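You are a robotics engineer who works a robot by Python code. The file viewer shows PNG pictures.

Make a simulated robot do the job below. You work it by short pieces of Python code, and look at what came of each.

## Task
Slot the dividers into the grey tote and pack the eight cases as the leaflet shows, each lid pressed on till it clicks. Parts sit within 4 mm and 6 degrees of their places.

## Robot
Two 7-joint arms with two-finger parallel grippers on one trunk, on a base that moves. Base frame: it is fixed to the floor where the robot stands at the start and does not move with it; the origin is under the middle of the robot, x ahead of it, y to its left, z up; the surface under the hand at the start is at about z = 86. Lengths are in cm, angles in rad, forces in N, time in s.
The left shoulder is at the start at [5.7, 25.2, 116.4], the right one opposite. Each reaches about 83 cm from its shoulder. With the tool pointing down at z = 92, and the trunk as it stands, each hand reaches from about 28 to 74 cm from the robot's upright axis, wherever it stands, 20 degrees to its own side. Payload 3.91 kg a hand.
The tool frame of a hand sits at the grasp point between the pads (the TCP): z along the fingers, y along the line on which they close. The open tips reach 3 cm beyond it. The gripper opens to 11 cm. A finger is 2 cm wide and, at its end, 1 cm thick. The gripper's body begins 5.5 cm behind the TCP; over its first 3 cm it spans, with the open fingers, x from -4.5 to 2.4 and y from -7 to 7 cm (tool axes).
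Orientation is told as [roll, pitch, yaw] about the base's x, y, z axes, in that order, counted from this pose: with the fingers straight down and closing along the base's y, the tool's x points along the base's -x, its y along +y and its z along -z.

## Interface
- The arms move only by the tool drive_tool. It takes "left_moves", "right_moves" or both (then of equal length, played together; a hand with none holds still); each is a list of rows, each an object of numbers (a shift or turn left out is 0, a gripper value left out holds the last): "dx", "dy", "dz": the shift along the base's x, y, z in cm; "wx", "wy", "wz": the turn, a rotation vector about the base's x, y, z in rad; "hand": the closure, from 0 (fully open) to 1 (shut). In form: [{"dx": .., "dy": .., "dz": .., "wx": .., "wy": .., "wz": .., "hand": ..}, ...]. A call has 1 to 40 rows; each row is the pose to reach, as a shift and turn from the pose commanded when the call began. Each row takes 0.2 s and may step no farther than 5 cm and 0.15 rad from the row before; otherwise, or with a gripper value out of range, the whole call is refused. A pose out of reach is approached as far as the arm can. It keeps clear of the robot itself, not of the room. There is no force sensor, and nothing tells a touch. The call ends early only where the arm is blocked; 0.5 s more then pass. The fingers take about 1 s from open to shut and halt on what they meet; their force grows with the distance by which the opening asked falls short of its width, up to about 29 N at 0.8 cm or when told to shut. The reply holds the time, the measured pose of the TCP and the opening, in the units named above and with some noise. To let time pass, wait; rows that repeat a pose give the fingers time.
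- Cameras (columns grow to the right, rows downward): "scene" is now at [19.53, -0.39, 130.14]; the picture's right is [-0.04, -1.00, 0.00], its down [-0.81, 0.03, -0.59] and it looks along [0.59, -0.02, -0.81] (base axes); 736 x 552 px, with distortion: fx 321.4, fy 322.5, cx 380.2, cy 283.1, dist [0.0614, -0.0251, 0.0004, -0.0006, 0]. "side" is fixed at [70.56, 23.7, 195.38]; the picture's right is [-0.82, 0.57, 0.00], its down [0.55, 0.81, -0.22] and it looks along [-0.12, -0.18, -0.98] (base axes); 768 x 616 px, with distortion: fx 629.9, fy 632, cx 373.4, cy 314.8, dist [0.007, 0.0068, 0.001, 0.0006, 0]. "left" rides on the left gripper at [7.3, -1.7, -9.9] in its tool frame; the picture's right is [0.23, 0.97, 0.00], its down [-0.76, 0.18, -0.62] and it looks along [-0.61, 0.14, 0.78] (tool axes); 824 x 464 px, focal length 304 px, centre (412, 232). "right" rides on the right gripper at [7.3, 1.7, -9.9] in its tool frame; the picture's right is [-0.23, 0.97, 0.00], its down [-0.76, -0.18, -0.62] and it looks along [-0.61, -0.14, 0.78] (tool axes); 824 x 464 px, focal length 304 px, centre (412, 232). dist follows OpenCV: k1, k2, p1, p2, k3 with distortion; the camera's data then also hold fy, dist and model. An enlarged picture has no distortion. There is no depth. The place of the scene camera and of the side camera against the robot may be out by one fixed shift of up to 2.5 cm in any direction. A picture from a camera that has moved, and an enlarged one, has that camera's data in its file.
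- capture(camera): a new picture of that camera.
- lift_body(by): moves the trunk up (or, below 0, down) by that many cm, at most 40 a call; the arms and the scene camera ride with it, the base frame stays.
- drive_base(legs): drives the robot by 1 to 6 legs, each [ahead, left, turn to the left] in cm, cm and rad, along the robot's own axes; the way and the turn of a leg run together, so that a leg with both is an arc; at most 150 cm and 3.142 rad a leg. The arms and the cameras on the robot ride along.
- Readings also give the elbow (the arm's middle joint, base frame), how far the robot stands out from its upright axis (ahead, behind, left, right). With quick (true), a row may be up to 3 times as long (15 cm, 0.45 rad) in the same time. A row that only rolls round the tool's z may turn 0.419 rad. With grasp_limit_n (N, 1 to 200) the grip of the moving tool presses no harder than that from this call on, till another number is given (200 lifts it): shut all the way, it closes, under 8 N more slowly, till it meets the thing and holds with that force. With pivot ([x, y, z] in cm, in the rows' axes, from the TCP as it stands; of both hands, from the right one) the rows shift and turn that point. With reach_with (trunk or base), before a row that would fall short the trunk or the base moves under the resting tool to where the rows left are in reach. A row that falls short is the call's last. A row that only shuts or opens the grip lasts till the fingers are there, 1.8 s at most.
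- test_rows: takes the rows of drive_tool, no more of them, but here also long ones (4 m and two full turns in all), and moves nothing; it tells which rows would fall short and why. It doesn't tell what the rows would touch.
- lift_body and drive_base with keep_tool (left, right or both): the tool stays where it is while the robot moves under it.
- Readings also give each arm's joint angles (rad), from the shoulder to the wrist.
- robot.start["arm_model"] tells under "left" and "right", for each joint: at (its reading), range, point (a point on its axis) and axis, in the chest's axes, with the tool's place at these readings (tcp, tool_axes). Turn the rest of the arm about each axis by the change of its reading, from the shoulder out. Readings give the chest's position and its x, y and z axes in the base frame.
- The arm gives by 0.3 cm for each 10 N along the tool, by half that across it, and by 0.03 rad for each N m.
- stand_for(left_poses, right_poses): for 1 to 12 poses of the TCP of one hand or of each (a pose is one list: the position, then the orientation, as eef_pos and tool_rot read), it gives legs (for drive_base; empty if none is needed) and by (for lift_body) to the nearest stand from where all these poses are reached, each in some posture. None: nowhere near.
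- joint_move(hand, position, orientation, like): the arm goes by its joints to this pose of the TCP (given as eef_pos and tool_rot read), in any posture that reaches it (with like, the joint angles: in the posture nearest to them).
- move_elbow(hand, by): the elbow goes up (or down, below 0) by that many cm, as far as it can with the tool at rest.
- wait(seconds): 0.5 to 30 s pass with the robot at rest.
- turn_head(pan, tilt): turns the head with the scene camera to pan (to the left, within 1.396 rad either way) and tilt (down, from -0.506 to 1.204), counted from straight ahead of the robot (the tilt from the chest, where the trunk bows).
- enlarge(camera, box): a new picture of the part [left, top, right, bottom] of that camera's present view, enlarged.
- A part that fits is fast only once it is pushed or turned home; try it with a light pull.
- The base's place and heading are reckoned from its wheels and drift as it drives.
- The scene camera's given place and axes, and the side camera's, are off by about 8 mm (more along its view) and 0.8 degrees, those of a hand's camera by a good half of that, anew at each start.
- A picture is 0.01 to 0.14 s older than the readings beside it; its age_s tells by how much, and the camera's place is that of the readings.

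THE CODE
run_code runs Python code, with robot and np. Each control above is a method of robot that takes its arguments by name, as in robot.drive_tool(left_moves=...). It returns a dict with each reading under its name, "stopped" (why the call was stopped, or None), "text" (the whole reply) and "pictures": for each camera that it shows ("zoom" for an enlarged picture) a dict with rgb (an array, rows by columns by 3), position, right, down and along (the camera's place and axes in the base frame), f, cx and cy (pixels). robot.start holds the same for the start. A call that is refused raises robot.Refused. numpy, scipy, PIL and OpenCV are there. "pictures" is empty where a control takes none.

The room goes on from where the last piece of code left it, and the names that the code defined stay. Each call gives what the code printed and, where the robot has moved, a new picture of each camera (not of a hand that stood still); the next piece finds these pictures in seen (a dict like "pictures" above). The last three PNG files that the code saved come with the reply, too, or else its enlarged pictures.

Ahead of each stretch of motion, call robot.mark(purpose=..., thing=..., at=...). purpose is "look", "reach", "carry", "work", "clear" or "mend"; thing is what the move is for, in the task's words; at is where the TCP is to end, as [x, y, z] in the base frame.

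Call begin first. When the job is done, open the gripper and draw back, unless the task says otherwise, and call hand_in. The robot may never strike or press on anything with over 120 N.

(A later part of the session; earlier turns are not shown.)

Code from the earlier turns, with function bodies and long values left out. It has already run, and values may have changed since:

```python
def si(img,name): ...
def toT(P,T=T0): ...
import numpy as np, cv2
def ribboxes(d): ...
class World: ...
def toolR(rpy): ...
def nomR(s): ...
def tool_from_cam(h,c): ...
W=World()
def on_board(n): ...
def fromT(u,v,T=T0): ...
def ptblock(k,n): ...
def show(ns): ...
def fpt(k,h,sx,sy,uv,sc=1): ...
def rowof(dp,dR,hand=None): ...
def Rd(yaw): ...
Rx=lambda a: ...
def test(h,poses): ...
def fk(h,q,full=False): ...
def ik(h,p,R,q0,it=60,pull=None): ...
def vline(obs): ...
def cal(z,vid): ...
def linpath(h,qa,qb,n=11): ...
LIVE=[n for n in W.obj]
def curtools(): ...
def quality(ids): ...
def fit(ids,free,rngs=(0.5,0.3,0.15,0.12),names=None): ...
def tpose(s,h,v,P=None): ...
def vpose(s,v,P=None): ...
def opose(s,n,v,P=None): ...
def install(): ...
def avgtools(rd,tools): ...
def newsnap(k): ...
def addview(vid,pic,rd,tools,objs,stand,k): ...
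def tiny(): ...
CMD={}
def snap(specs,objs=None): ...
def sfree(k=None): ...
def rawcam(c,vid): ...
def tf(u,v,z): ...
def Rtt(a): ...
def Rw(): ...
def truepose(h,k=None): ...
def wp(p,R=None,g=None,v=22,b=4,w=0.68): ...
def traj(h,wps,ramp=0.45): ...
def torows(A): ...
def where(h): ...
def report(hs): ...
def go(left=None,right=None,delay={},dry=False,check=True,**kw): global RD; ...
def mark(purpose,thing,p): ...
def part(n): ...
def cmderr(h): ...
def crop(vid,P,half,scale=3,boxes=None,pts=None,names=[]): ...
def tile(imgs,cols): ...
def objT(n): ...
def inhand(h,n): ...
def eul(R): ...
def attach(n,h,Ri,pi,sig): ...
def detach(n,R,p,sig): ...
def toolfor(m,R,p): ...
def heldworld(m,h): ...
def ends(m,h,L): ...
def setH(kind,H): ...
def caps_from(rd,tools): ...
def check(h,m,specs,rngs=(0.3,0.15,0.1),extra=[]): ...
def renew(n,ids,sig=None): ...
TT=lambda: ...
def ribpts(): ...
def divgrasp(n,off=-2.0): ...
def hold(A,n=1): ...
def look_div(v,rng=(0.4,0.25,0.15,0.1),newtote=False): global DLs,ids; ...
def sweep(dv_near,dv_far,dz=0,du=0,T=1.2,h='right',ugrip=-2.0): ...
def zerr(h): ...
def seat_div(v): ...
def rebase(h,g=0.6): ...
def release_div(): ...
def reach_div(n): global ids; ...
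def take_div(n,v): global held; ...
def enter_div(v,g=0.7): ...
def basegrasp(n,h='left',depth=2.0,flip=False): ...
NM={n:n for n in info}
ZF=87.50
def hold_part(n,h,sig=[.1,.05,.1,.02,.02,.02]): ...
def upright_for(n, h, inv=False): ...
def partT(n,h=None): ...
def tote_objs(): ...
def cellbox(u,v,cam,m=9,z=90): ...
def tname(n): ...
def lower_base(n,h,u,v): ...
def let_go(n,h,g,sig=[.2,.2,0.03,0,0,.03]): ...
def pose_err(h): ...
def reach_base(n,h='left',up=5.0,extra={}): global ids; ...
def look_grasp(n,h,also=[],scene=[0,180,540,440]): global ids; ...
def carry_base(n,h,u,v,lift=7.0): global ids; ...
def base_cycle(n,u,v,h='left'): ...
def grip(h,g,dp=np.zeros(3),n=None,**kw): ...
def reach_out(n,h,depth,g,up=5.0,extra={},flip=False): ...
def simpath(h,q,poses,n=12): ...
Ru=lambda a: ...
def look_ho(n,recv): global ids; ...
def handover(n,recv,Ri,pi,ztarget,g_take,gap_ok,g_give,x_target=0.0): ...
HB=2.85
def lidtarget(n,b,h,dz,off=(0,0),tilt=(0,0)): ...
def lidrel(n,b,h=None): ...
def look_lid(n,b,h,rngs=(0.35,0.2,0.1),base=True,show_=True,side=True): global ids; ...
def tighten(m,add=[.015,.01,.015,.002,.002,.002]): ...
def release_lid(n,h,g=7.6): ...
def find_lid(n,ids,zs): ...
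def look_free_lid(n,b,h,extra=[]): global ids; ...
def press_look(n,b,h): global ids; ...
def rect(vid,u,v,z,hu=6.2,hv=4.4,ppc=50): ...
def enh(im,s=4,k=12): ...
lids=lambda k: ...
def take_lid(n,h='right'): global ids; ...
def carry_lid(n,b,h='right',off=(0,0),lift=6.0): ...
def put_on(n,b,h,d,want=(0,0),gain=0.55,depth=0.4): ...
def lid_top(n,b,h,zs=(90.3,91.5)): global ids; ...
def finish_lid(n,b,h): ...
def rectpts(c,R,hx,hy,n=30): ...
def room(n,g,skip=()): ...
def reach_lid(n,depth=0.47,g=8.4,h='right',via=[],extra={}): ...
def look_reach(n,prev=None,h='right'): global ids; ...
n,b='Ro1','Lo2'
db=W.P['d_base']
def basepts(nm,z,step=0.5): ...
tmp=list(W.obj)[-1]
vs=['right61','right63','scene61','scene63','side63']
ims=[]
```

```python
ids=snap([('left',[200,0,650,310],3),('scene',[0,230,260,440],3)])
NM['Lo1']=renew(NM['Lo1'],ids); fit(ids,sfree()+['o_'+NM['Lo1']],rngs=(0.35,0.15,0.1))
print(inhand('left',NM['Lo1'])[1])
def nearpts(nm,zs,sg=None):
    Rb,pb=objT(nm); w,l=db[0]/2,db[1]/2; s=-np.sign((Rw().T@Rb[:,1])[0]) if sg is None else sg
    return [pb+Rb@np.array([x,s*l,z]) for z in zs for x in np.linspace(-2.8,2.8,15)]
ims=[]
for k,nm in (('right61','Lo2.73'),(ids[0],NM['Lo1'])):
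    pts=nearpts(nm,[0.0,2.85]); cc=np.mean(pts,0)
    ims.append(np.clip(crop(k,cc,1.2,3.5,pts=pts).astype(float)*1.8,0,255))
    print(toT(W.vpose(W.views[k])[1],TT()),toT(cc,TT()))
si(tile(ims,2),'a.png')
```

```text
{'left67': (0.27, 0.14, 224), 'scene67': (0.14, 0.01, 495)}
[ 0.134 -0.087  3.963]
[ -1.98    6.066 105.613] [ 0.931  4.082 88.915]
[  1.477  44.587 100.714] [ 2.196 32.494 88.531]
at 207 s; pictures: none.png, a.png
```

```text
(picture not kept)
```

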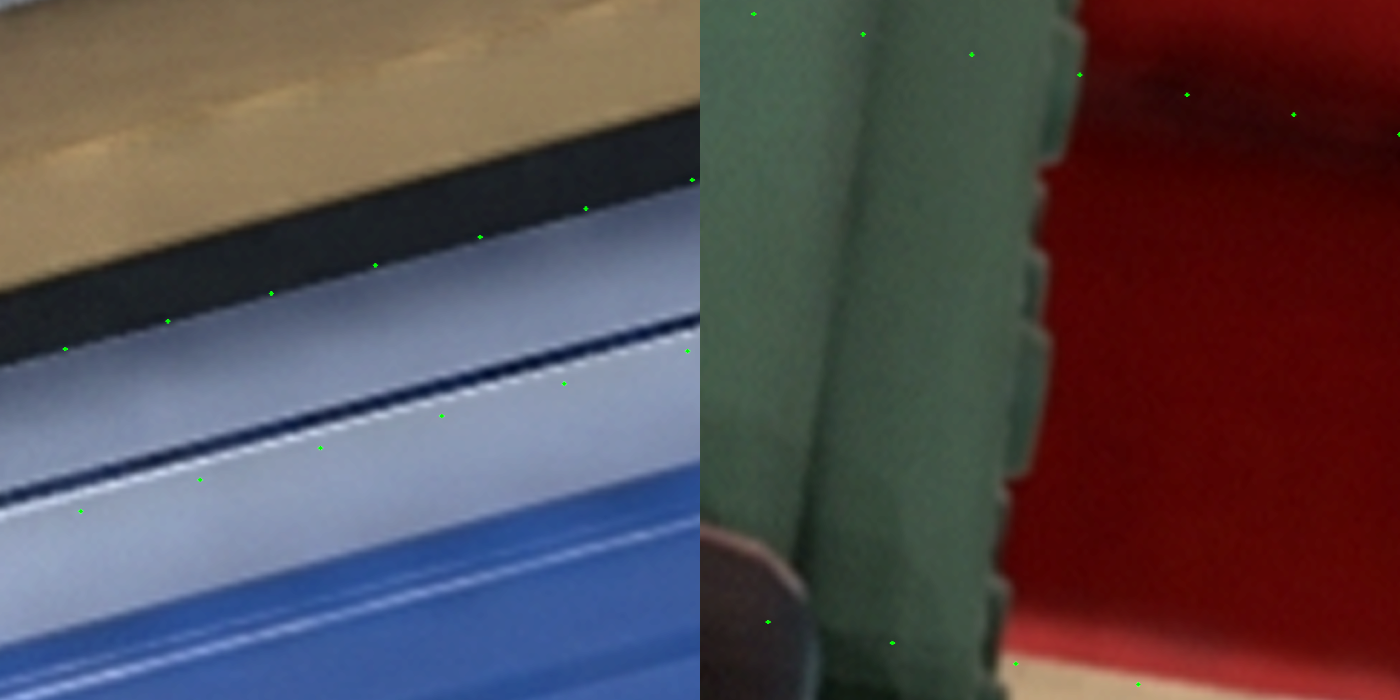

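```python
ims=[]
for k,nm,sg in ((ids[0],NM['Lo1'],1),(ids[0],NM['Lo1'],-1)):
    pts=nearpts(nm,[0.0,2.85],sg); cc=np.mean(pts,0)
    if toT(cc,TT())[1]>40: ims.append(np.clip(crop(k,cc,1.2,3.5,pts=pts).astype(float)*1.8,0,255))
# earlier hover pictures of this very base, from the left hand
cand=[k for k in W.views if any(q in ('Lo2.72','Lo2.73') for q in W.views[k]['objs']) and k.startswith('left')]
print(cand)
for k in cand[:6]:
    print(k,[q for q in W.views[k]['objs'] if q.startswith('Lo2')],toT(W.vpose(W.views[k])[1],TT()))
k=[k for k in cand if 'Lo2.73' in W.views[k]['objs']][0]
pts=nearpts('Lo2.73',[0.0,2.85]); ims.append(np.clip(crop(k,np.mean(pts,0),1.2,3.5,pts=pts).astype(float)*1.8,0,255))
si(tile(ims,2),'a.png')
```

```text
['left35', 'left36', 'left37', 'left38', 'left39', 'left43', 'left44', 'left45', 'left46', 'left48', 'left49', 'left50', 'left51', 'left52']
left35 ['Lo2.72'] [ -1.211   2.68  100.991]
left36 ['Lo2.73'] [ -9.954  30.92  100.616]
left37 ['Lo2.73'] [ -1.191  10.663 100.966]
left38 ['Lo2.73'] [  1.92   31.374 100.98 ]
left39 ['Lo2.73'] [ -2.032  12.437 113.252]
left43 ['Lo2.73'] [ -2.059  18.646 113.379]
at 207 s; pictures: a.png
```

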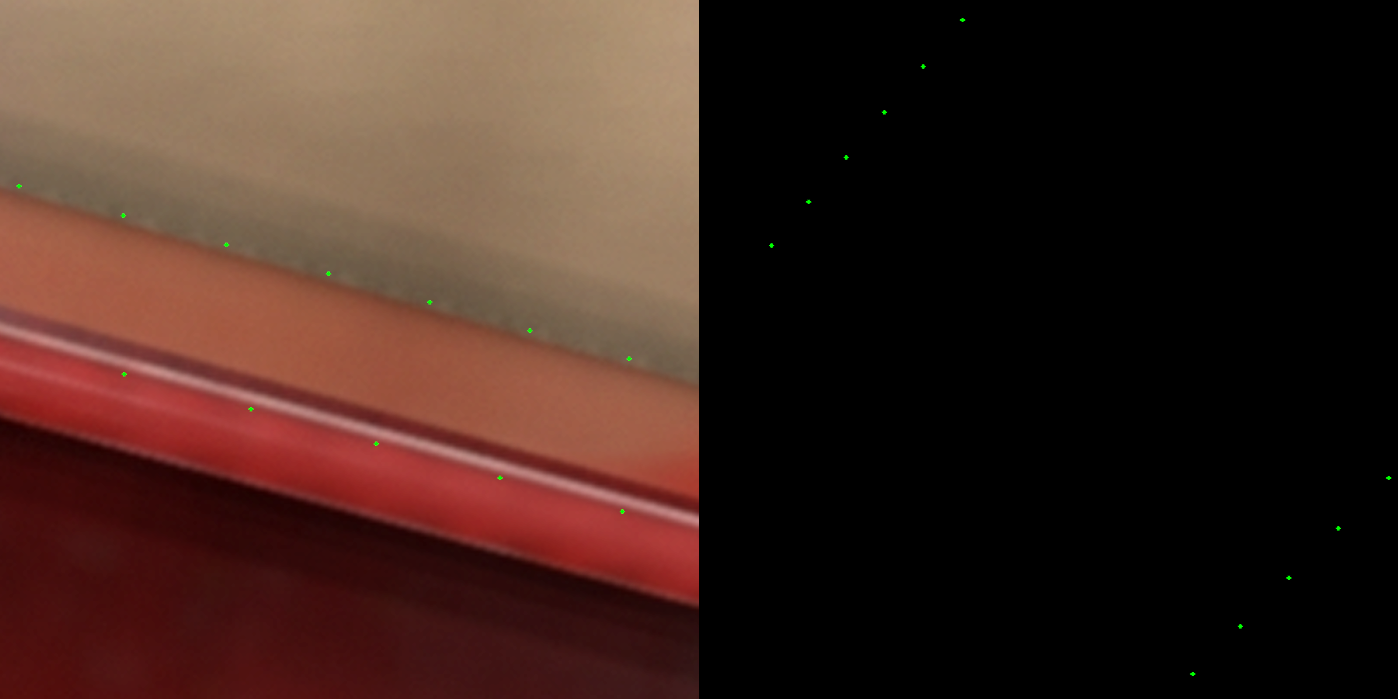

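```python
pc=CMD['right'][1]; up=np.array([0,0,0.28]); s1=Rw()@[-0.09,0.03,0]; s2=Rw()@[-0.09,0.09,0]
go(right=hold(traj('right',[wp(pc+up,v=1.5,b=0.01),wp(pc+up+s1,v=0.3,b=0.01),wp(pc+up+s2,v=0.3,b=0.01),wp(pc+s2,v=1)]),1))
d,a=look_lid(n,b,'right',base=False,side=False,rngs=(0.35,0.2,0.12))
```

```text
right at [ 5.838  4.172 94.86 ] err [-0.009  0.01   0.357] mrad [ 8.7  2.9 -3.5] gap 6.94 q [1.836, 0.117, -1.461, 1.567, 1.415, -1.656, 1.436] elb [ -1. -25. 112.]
t 208.5 stopped None chest [14.88, 13.31, 117.22]
{'scene68': (0.26, 0.02, 1510), 'right68': (0.44, 0.03, 729)}
right true-cmd [0.078 0.083 0.303] [ 9.4  2.8 -3.8]
in hand [ 0.049  0.     2.439  0.001 -0.004 -1.574]
base (array([ 5.977,  4.103, 87.49 ]), array([-0. ,  0. ,  4.1])) lid rel (array([-0.103,  0.173, -0.103]), array([ 9. , -0.3, -0.4]))
at 209 s; pictures: scene, side, none.png, a.png
```

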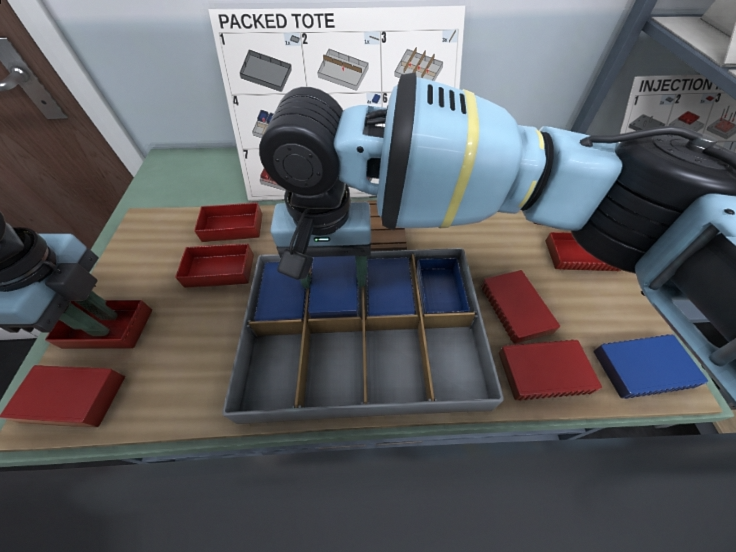

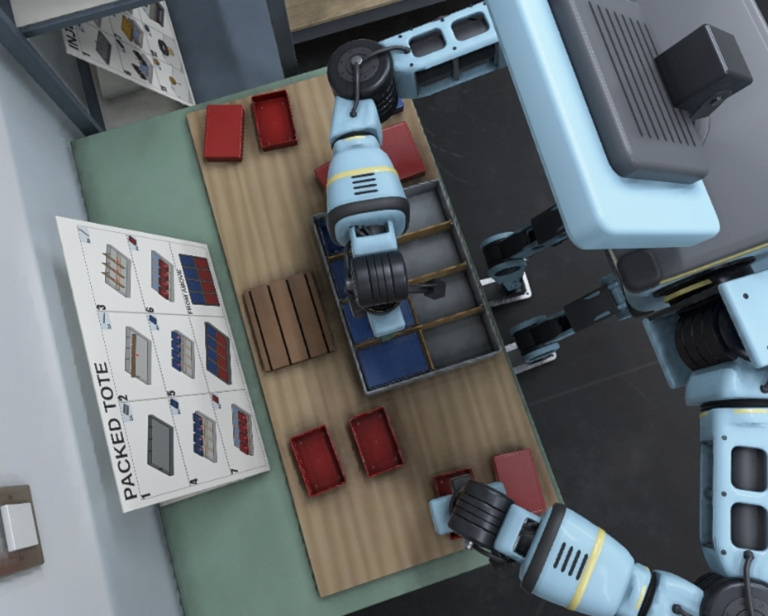

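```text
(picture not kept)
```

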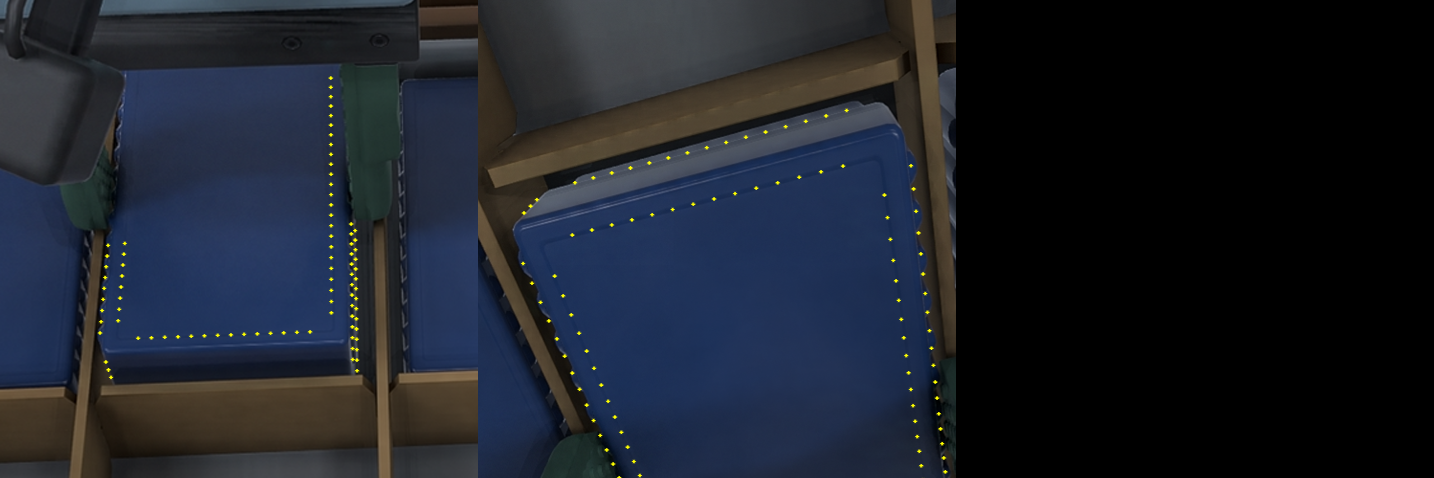

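```python
c=partT(b)[0]; idp=ids
ids=snap([('side',cellbox(c[0],c[1],'side',8),6),('scene',[200,215,540,440],4),('right',[150,0,700,310],2.5)])
fit(ids,sfree(),rngs=(0.2,0.12))
pts=basepts('Lo2.73',0.05)
ims=[]
for k in ['side63','side66',ids[0]]:
    ims.append(crop(k,tf(10,7.3,88.5),2,2.6,pts=pts[::1]))
for k in ['right64','right65',ids[2]]:
    ims.append(np.clip(crop(k,tf(0.9,4.1,88.5),4.2,2.6,pts=pts).astype(float)*1.8,0,255))
si(tile(ims,3),'a.png')
```

```text
{'side69': (0.63, 0.03, 177), 'scene69': (0.26, 0.02, 1512), 'right69': (0.44, 0.03, 747)}
at 209 s; pictures: none.png, a.png
```

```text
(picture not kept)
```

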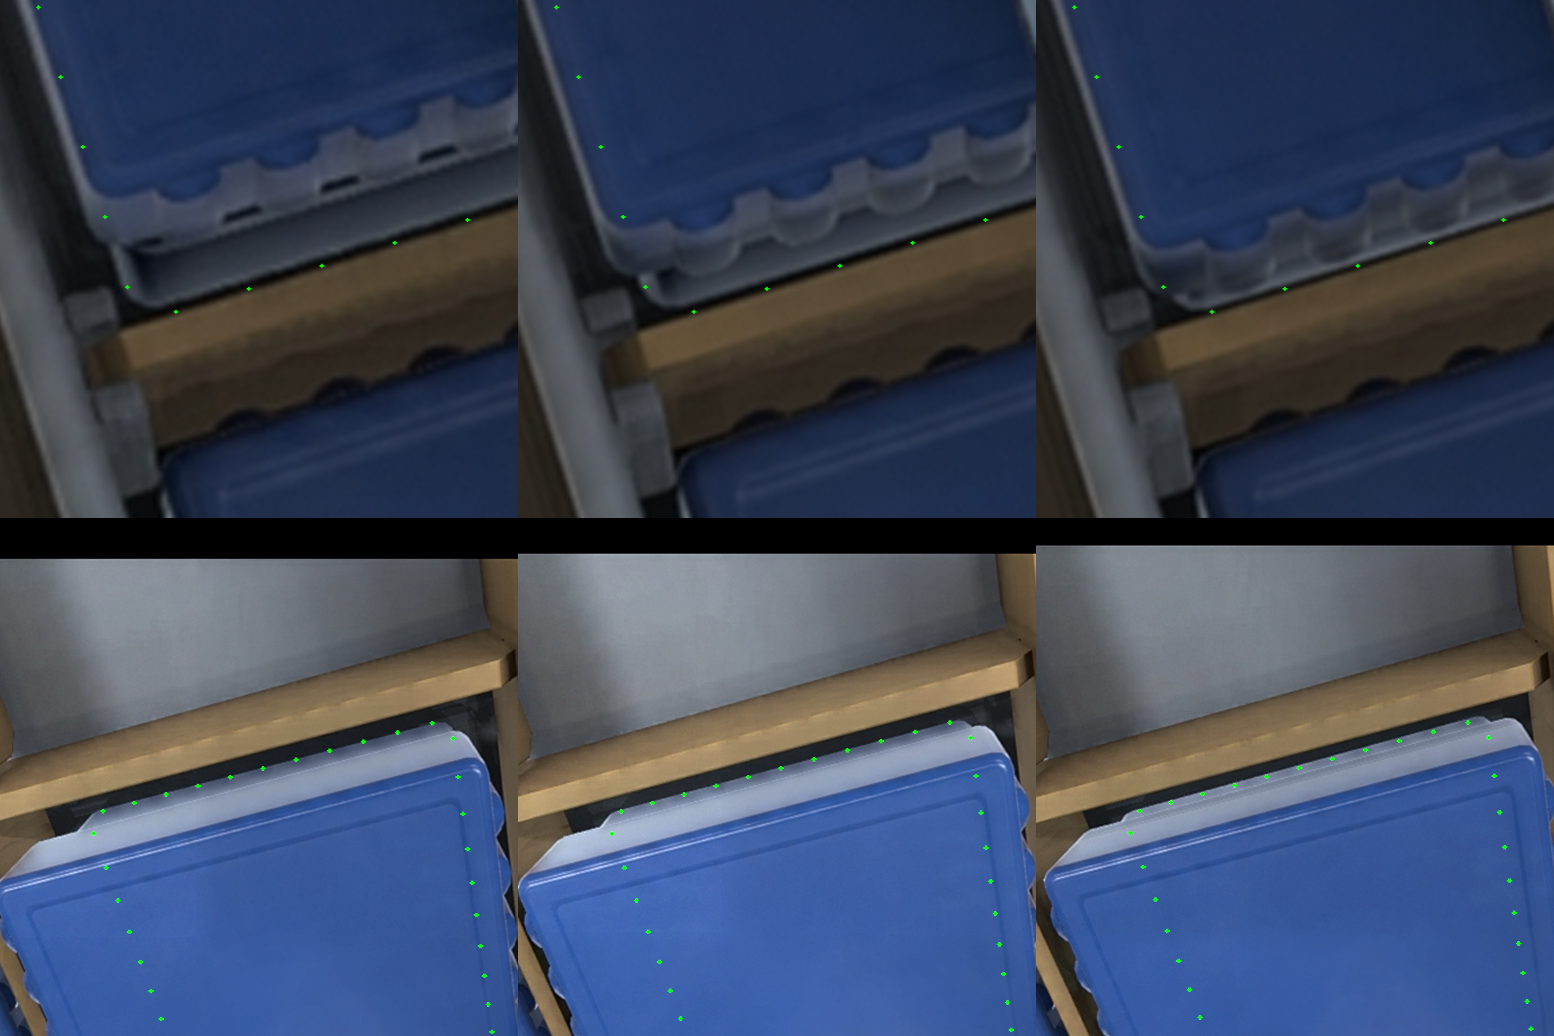

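```python
NM[b]=renew(NM[b],ids,[.15,.15,0,0,0,.01])
fit(ids,sfree()+['o_'+NM[n],'o_'+NM[b]],rngs=(0.15,0.1))
print(partT(b),lidrel(n,b,'right'))
```

```text
{'side69': (0.6, 0.03, 177), 'scene69': (0.25, 0.02, 1489), 'right69': (0.42, 0.02, 721)}
(array([ 5.977,  4.103, 87.49 ]), array([-0. ,  0. ,  4.1])) (array([-0.12 ,  0.177, -0.084]), array([9.8, 1.2, 1.1]))
at 209 s; pictures: none, as the robot has not moved
```

```python
def setuv(nm,u,v):
    P=W.P['o_'+nm]; P[:2]=tf(u,v,P[2])[:2]; W.pr['o_'+nm][0][:2]=P[:2]
setuv(NM[b],5.88,4.135)
fit(ids,sfree()+['o_'+NM[n],'o_'+NM[b]],rngs=(0.1,0.08)); print(partT(b),lidrel(n,b,'right'))
def hookpose(n,b,h,su,sv,off,z0,e):
    # low corner (su,sv) is e below the mouth's centre
    return lidtarget(n,b,h,z0,off=off,tilt=(-sv*e/2/3.3,su*e/2/5.1))
R1,p1=hookpose(n,b,'right',-1,1,(-0.13,0.10),0.45,0.33)
R2,p2=hookpose(n,b,'right',-1,1,(-0.13,0.10),0.02,0.33)
R3,p3=hookpose(n,b,'right',-1,1,(-0.03,-0.11),0.02,0.33)
R4,p4=hookpose(n,b,'right',-1,1,(0.10,-0.11),0.02,0.33)
Ri,pi=objT(NM[n]); Rl=R2@Ri; pl=p2+R2@pi
for su in (-1,1):
    for sv in (-1,1):
        q=max(([x,y] for x in (-3.3,3.3) for y in (-5.1,5.1)),key=lambda q:(Rw().T@Rl@[q[0],q[1],0])@[su,sv,0])
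        print(su,sv,toT(pl+Rl@[q[0],q[1],2.12],TT())-[0,0,ZF+HB])
print(toT(CMD['right'][1],TT()),toT(p1,TT()),toT(p2,TT()),toT(p4,TT()))
```

```text
{'side69': (0.6, 0.0, 171), 'scene69': (0.26, 0.01, 1489), 'right69': (0.42, 0.02, 711)}
(array([ 5.88 ,  4.135, 87.49 ]), array([-0. ,  0. ,  4.1])) (array([-0.018,  0.144, -0.088]), array([9.6, 1. , 1.4]))
-1 -1 [0.664 0.914 0.021]
-1 1 [ 0.642  7.506 -0.309]
1 -1 [10.858  0.964  0.349]
1 1 [10.836  7.556  0.019]
[ 5.847  4.162 94.503] [ 5.66   4.473 95.338] [ 5.66   4.473 94.908] [ 5.89   4.263 94.908]
at 209 s; pictures: none, as the robot has not moved
```

```python
eo=Rw()@[0.0,0.04,-0.03]; pc=CMD['right'][1]
mark('mend',tname(n),p4)
go(right=hold(traj('right',[wp(pc+[0,0,0.6],v=2,b=0.1),wp(p1-eo,R1,v=1.5,b=0.05,w=0.15),wp(p2-eo,R2,v=1)]),1))
d,a=look_lid(n,b,'right',base=False,side=False,rngs=(0.35,0.2,0.12))
```

```text
right at [ 5.511  4.607 94.85 ] err [-0.149  0.174 -0.088] mrad [ 2.9 -4.5  1.9] gap 6.94 q [1.855, 0.084, -1.485, 1.564, 1.393, -1.693, 1.468] elb [ -1. -25. 112.]
t 210.1 stopped None chest [14.76, 13.31, 117.32]
{'scene70': (0.27, 0.01, 1443), 'right70': (0.47, 0.05, 731)}
right true-cmd [ 0.007  0.109 -0.039] [ 2.1 -3.   1.5]
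in hand [ 0.043  0.003  2.445  0.001 -0.005 -1.575]
base (array([ 5.88 ,  4.135, 87.49 ]), array([-0. ,  0. ,  4.1])) lid rel (array([-0.091,  0.179, -0.009]), array([-48.2, -36.4,   1.4]))
at 210 s; pictures: scene, right, side, none.png, a.png
```

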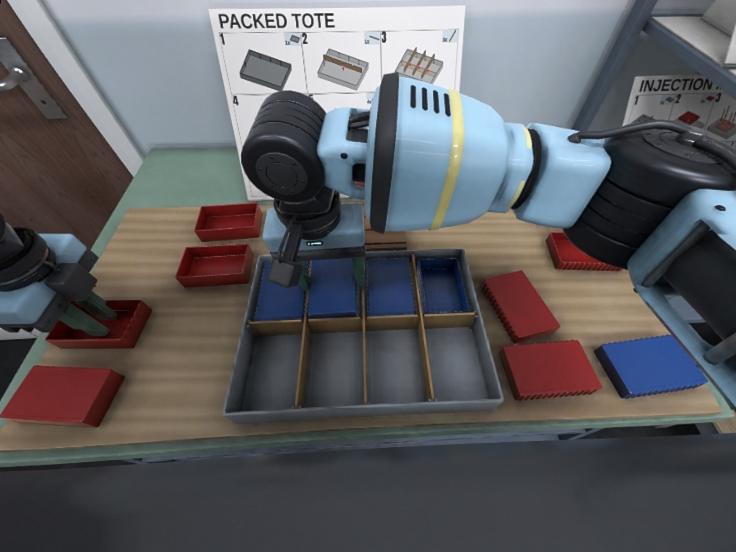

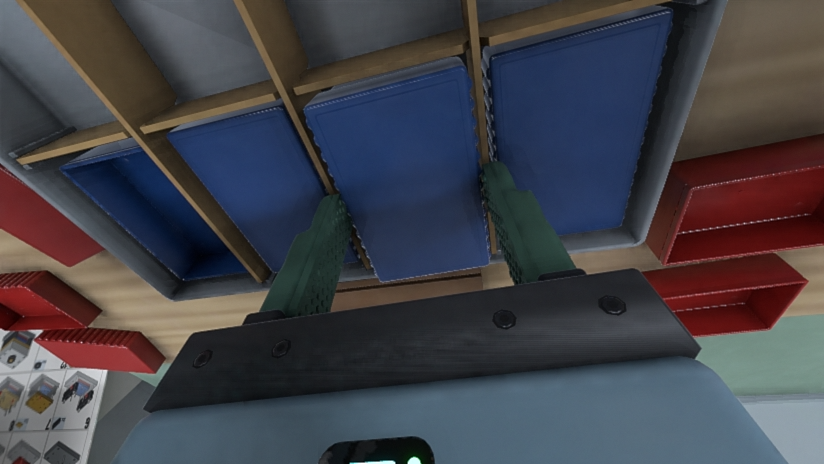

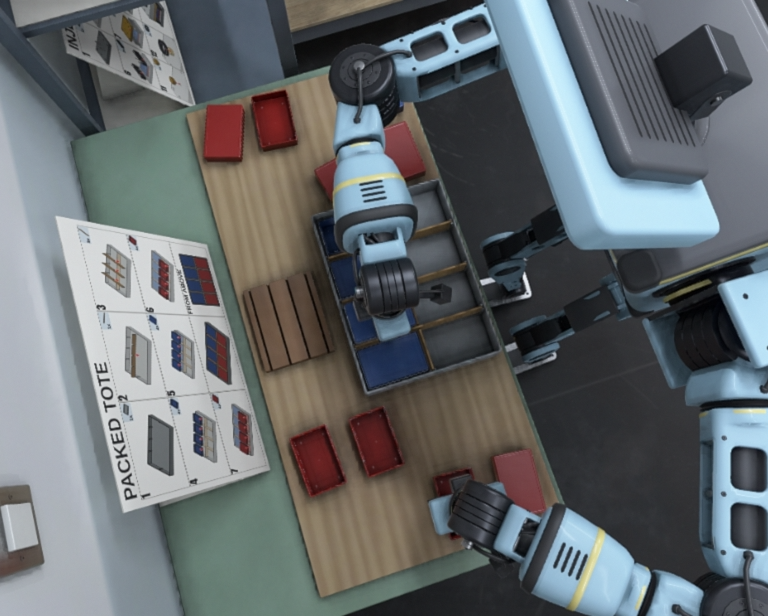

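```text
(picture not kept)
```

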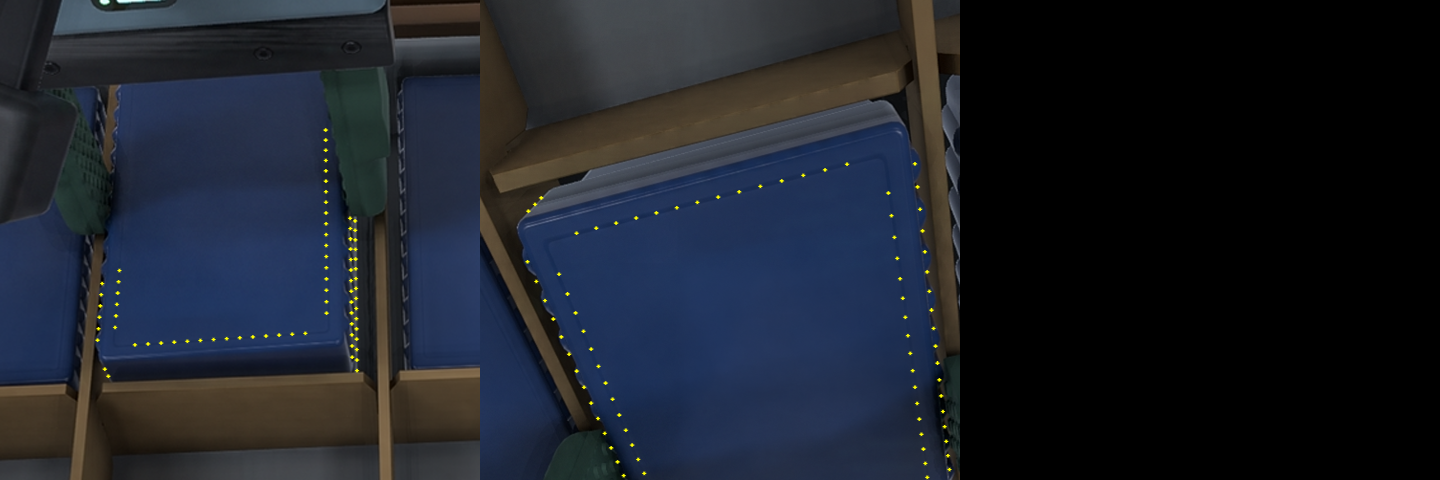

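```python
c=partT(b)[0]
ids=snap([('side',cellbox(c[0],c[1],'side',8),6),('scene',[200,215,540,440],4),('right',[150,0,700,310],2.5)])
fit(ids,sfree(),rngs=(0.2,0.12))
pts=basepts(NM[b],0.05)
ims=[crop(ids[0],tf(10,7.3,88.5),2,2.6,pts=pts)]+[np.clip(crop(k,tf(0.9,4.1,88.5),4.2,2.6,pts=pts).astype(float)*1.8,0,255) for k in ('right69',ids[2])]
si(tile(ims,3),'a.png'); print(lidrel(n,b,'right'))
```

```text
{'side71': (0.62, 0.05, 194), 'scene71': (0.27, 0.02, 1445), 'right71': (0.47, 0.06, 731)}
(array([-0.091,  0.18 , -0.011]), array([-48.2, -36.2,   1.4]))
at 210 s; pictures: none.png, a.png
```

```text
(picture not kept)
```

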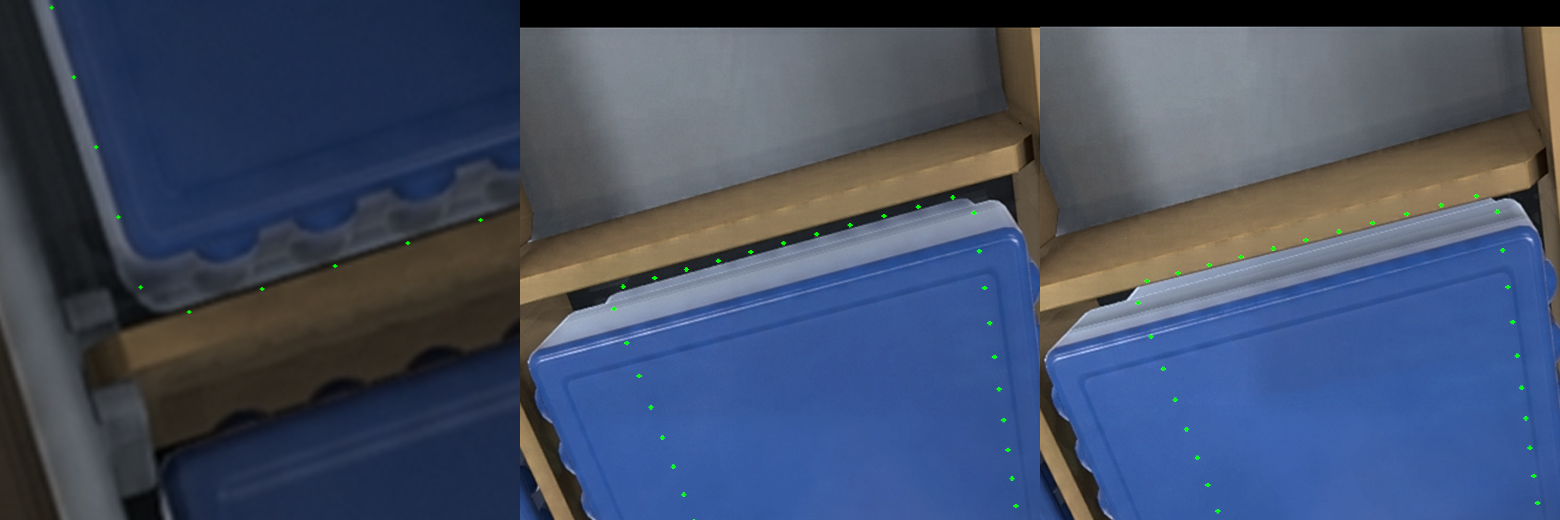

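```python
pc=CMD['right'][1]
go(right=hold(traj('right',[wp(pc+Rw()@[0.04,-0.25,0],v=0.8,b=0.03),wp(pc+Rw()@[0.19,-0.28,0],v=0.6)]),1))
d,a=look_lid(n,b,'right',base=False,side=False,rngs=(0.25,0.12))
```

```text
right at [ 5.818  4.135 94.93 ] err [-0.032 -0.018 -0.008] mrad [-0.1 -2.5  2.8] gap 6.94 q [1.854, 0.093, -1.484, 1.564, 1.393, -1.693, 1.459] elb [ -1. -25. 112.]
t 211.2 stopped None chest [14.76, 13.32, 117.33]
{'scene72': (0.25, 0.02, 1455), 'right72': (0.45, 0.04, 735)}
right true-cmd [ 0.052  0.076 -0.054] [ 1.9 -1.9  1.4]
in hand [ 0.043  0.001  2.447  0.001 -0.005 -1.575]
base (array([ 5.88 ,  4.135, 87.49 ]), array([-0. ,  0. ,  4.1])) lid rel (array([ 0.139, -0.137, -0.026]), array([-48.1, -35.4,   1.4]))
at 211 s; pictures: scene, right, side, none.png, a.png
```

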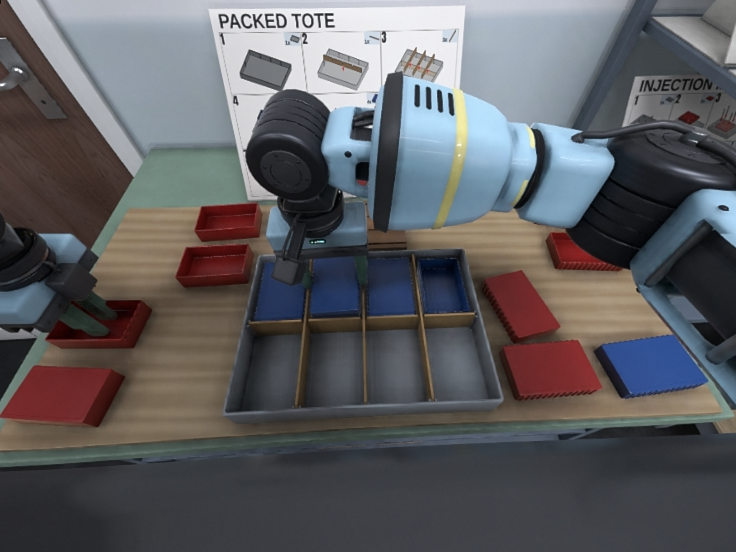

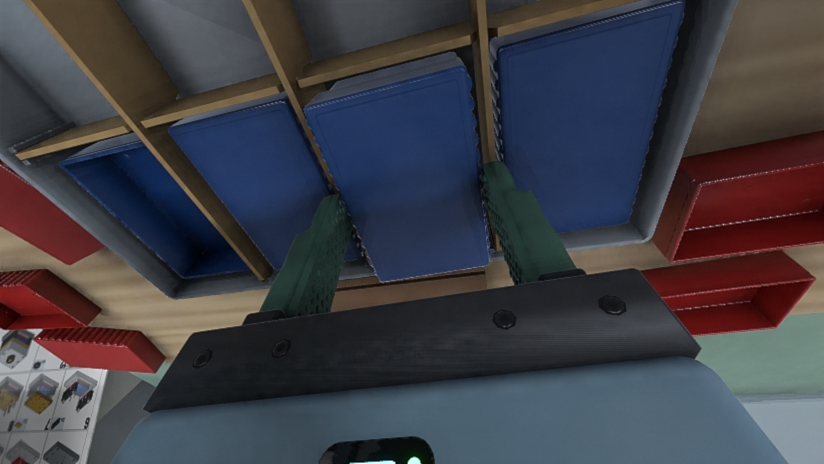

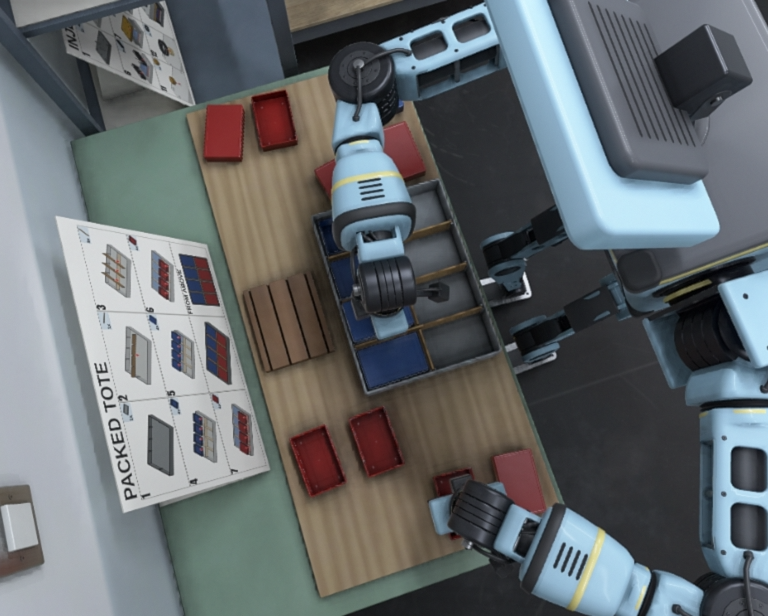

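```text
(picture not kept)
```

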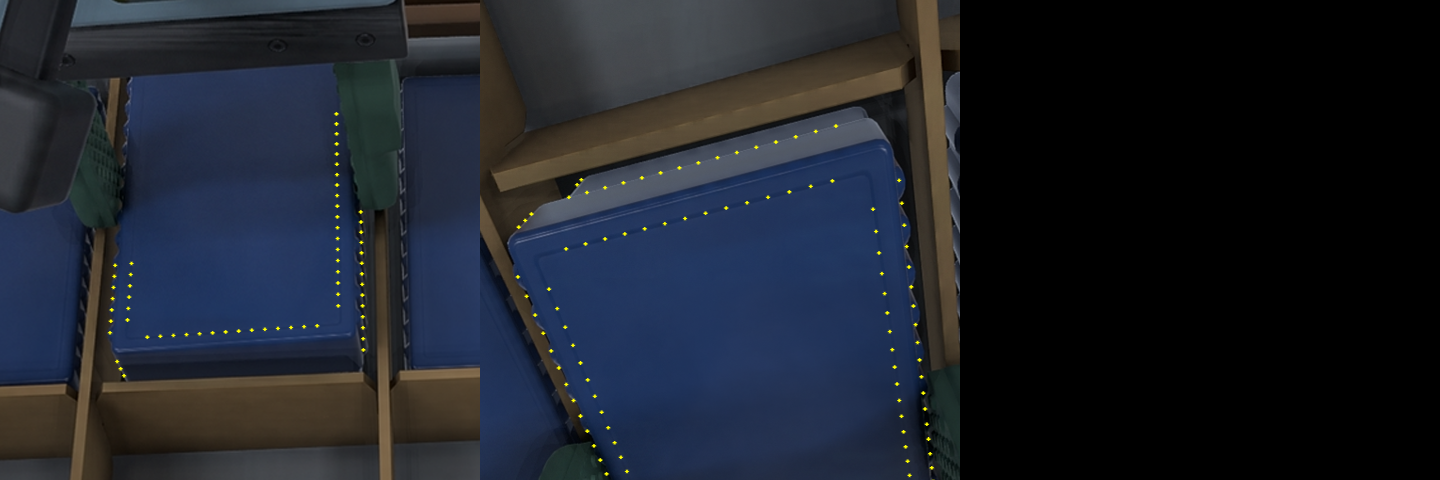

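```python
c=partT(b)[0]
ids=snap([('side',cellbox(c[0],c[1],'side',8),6),('scene',[200,215,540,440],4),('right',[150,0,700,310],2.5)])
fit(ids,sfree(),rngs=(0.2,0.12))
pts=basepts('Lo2.73',0.05)
ims=[crop(k,tf(10,7.3,88.5),2,2.6,pts=pts) for k in ('side63','side71',ids[0])]+[np.clip(crop(k,tf(0.9,4.1,88.5),4.2,2.6,pts=pts).astype(float)*1.8,0,255) for k in ('right63','right69',ids[2])]
si(tile(ims,3),'a.png'); print(lidrel(n,b,'right'))
```

```text
{'side73': (0.69, 0.03, 188), 'scene73': (0.26, 0.02, 1454), 'right73': (0.45, 0.04, 737)}
(array([ 0.138, -0.137, -0.026]), array([-48.2, -35.4,   1.4]))
at 211 s; pictures: none.png, a.png
```

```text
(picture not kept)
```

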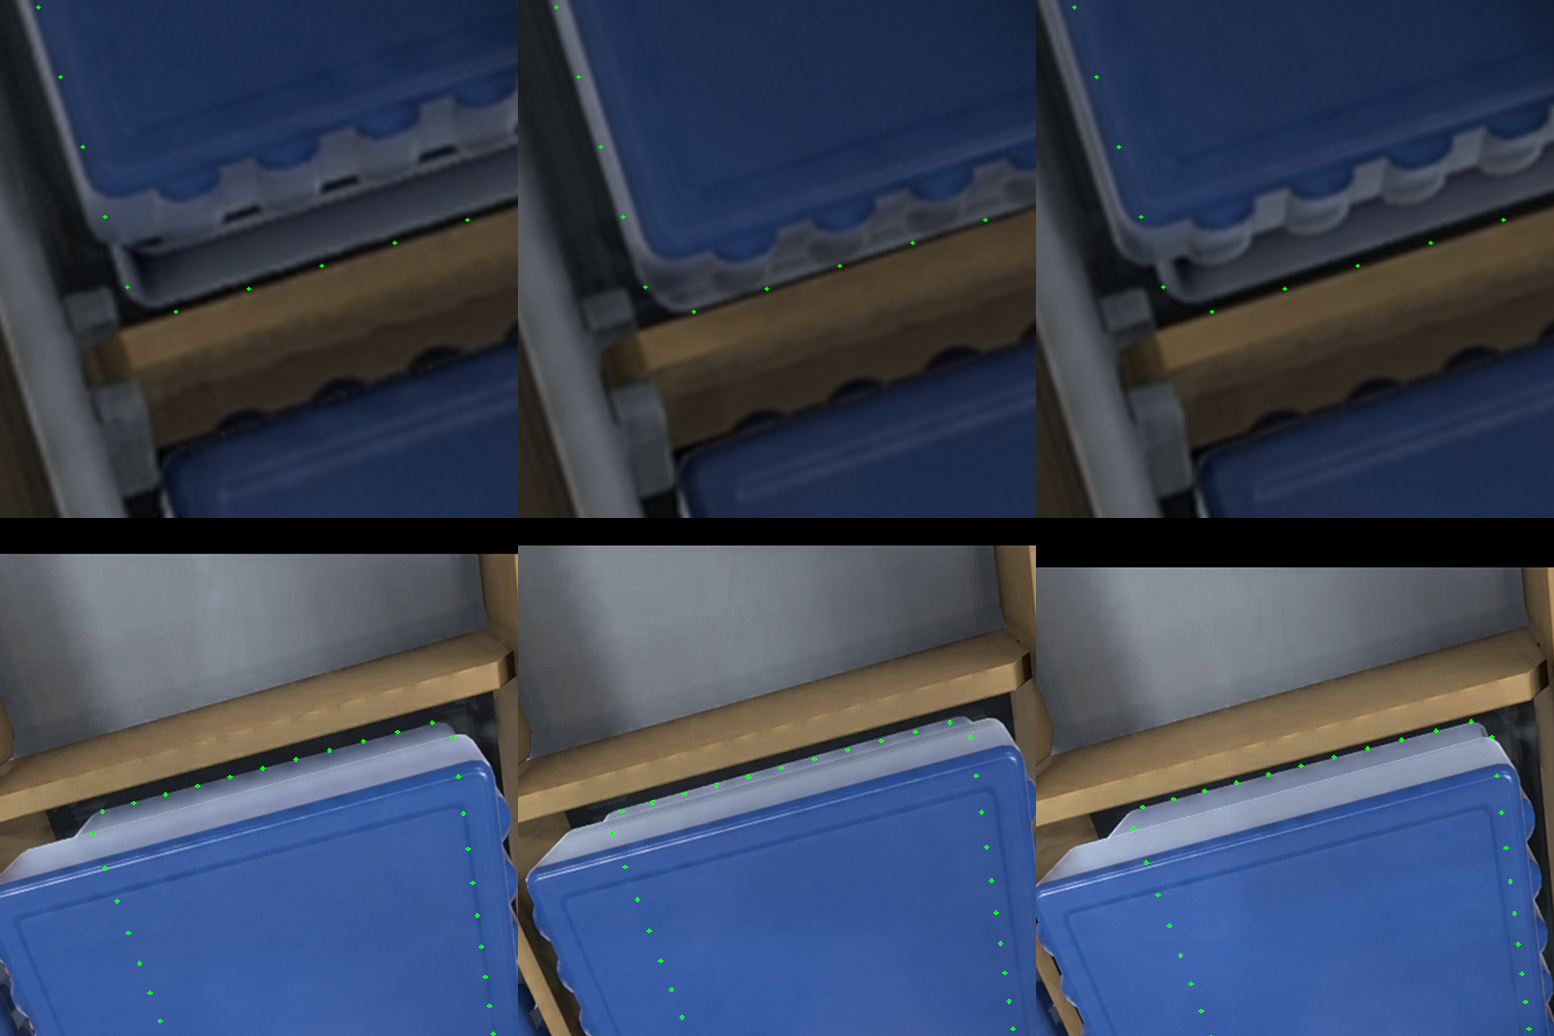

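```python
R5,p5=lidtarget(n,b,'right',-0.33,off=(0.13,-0.125)); eo=Rw()@[0.05,0.06,-0.05]
go(right=hold(traj('right',[wp(p5-eo,R5,v=0.8,w=0.08,b=0.02),wp(p5-eo-[0,0,0.15],v=1)]),1))
d,a=look_lid(n,b,'right',base=False,side=False,rngs=(0.35,0.2,0.12))
```

```text
right at [ 5.953  3.82  94.6  ] err [-0.052 -0.141  0.113] mrad [-3.1 -5.   3.8] gap 6.94 q [1.831, 0.12, -1.464, 1.569, 1.405, -1.665, 1.433] elb [ -1. -26. 111.]
t 212.5 stopped None chest [14.77, 13.33, 117.33]
{'scene74': (0.38, 0.03, 1458), 'right74': (0.47, 0.04, 717)}
right true-cmd [0.009 0.043 0.024] [-3.2 -5.3  5.2]
in hand [ 0.047  0.     2.418  0.004 -0.005 -1.576]
base (array([ 5.88 ,  4.135, 87.49 ]), array([-0. ,  0. ,  4.1])) lid rel (array([ 0.116, -0.156, -0.377]), array([-2.5, -8.3,  5.8]))
at 213 s; pictures: scene, right, side, none.png, a.png
```

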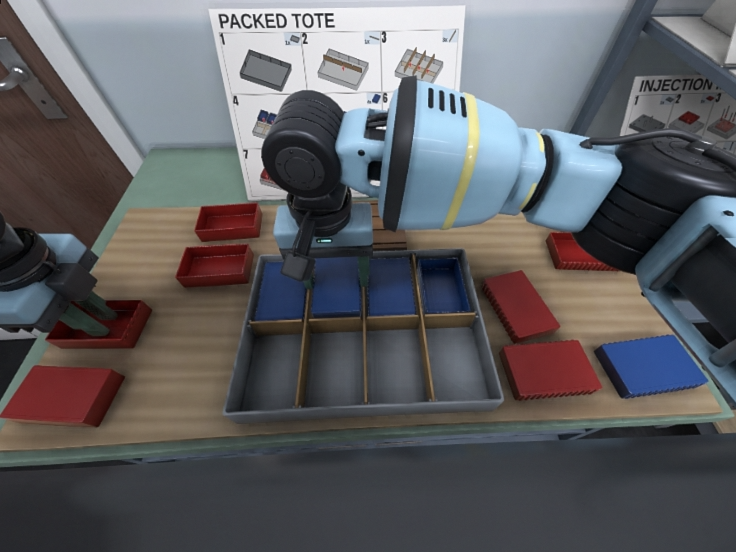

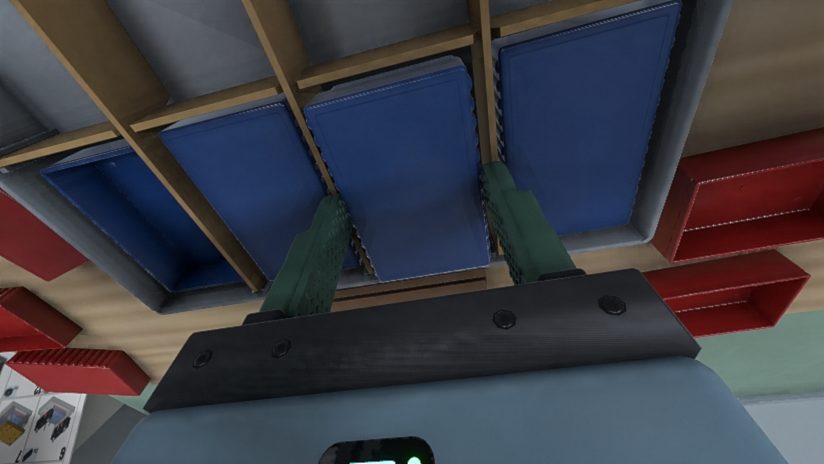

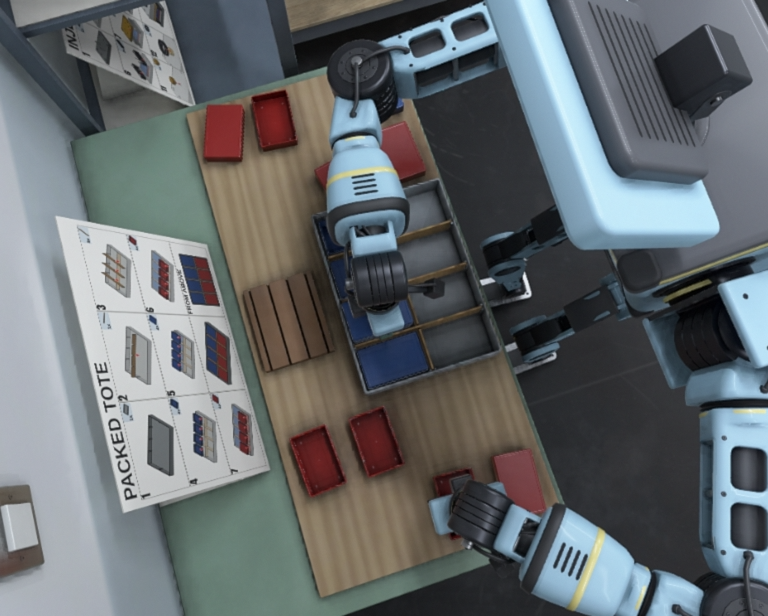

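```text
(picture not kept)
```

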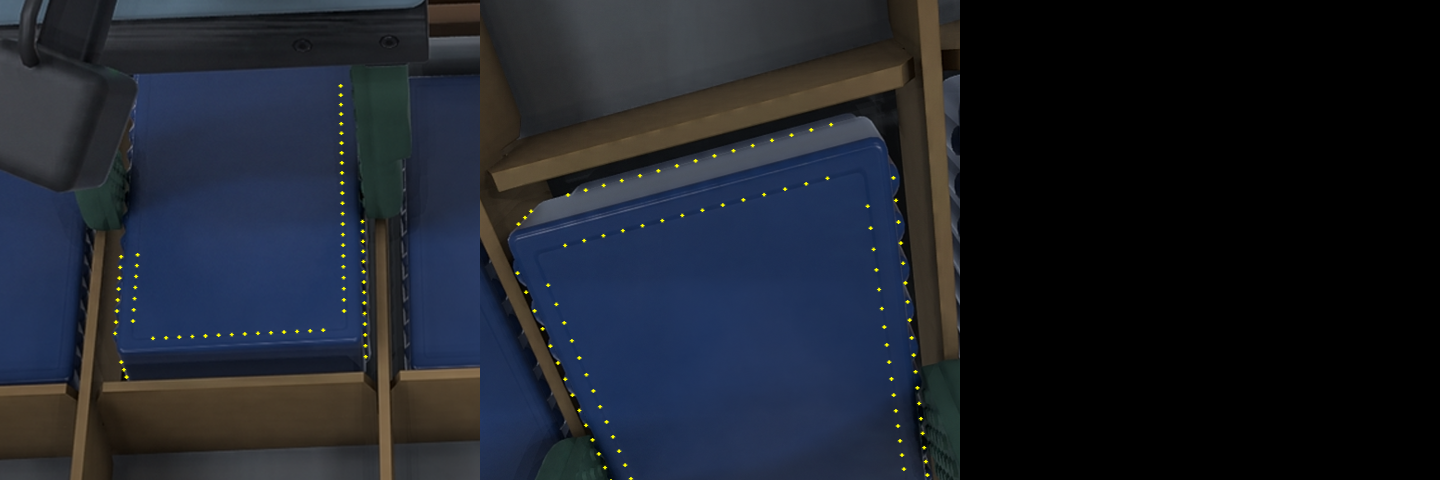

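```python
setuv(NM[b],5.97,4.02)
print(finish_lid(n,b,'right'))
```

```text
right at [ 5.965  3.813 94.55 ] err [-0.047 -0.178  0.05 ] mrad [-2.9 -1.3  0.1] gap 7.66 q [1.831, 0.119, -1.464, 1.569, 1.403, -1.665, 1.433] elb [ -1. -26. 111.]
t 213.5 stopped None chest [14.76, 13.31, 117.32]
{'scene75': (0.4, 0.04, 1389), 'right75': (0.46, 0.05, 621)}
{'scene75': (0.39, 0.03, 1465), 'right75': (0.44, 0.03, 780)}
Ro1 top [ 5.939  4.015 90.863] [  1.  -35.1  12.5] tip z 91.464 give -0.04
right at [ 5.838  3.89  93.54 ] err [-0.101 -0.125  0.97 ] mrad [ 4.1 -1.3 -2.8] gap 0.01 q [1.81, 0.119, -1.47, 1.562, 1.388, -1.651, 1.428] elb [ -1. -25. 111.]
t 216.9 stopped None chest [14.73, 13.33, 117.28]
{'scene76': (0.37, 0.04, 1358), 'right76': (0.35, 0.03, 603)}
{'scene76': (0.36, 0.03, 1416), 'right76': (0.4, 0.04, 674)}
Ro1 top [ 5.947  4.043 90.662] [  8.9 -21.1  10.6] tip z 90.561 give 0.99
True
at 217 s; pictures: scene, right, side, none.png
```

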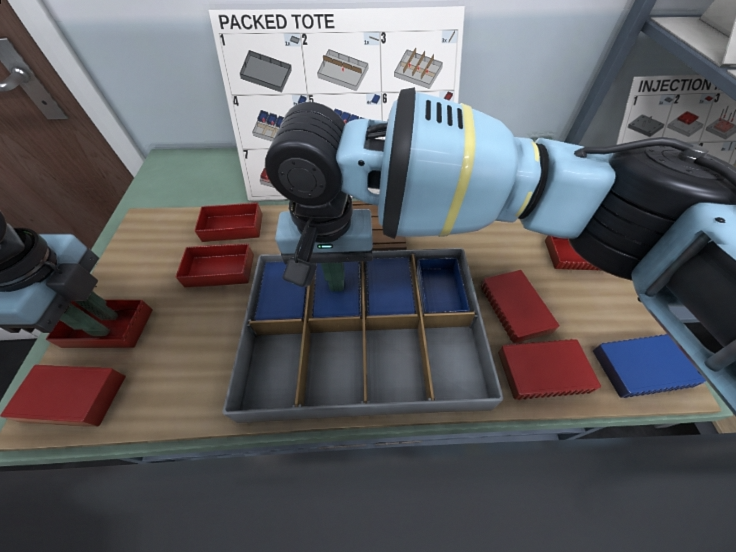

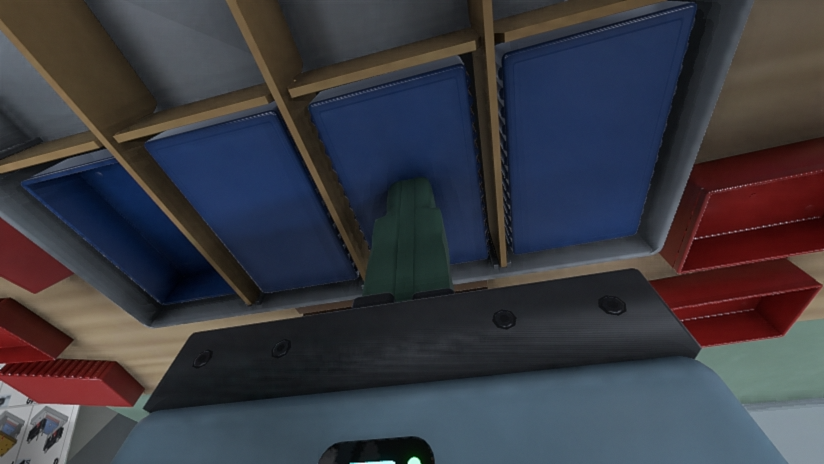

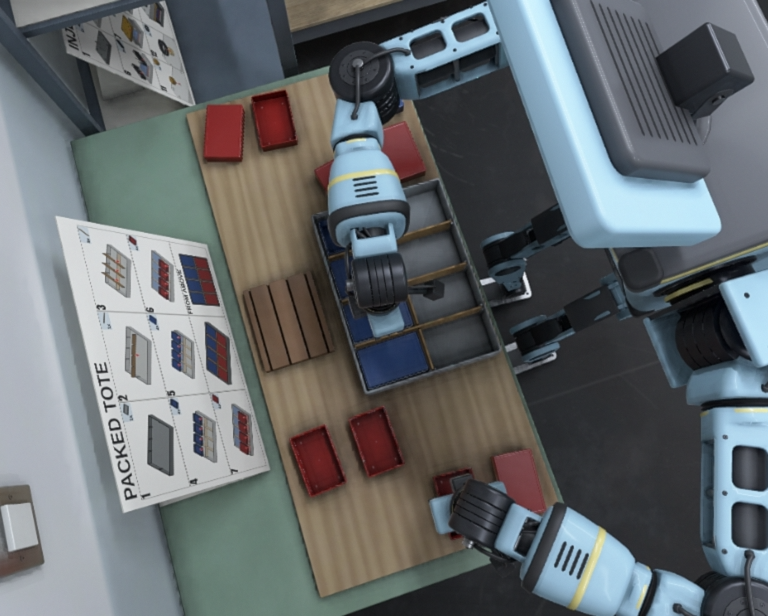

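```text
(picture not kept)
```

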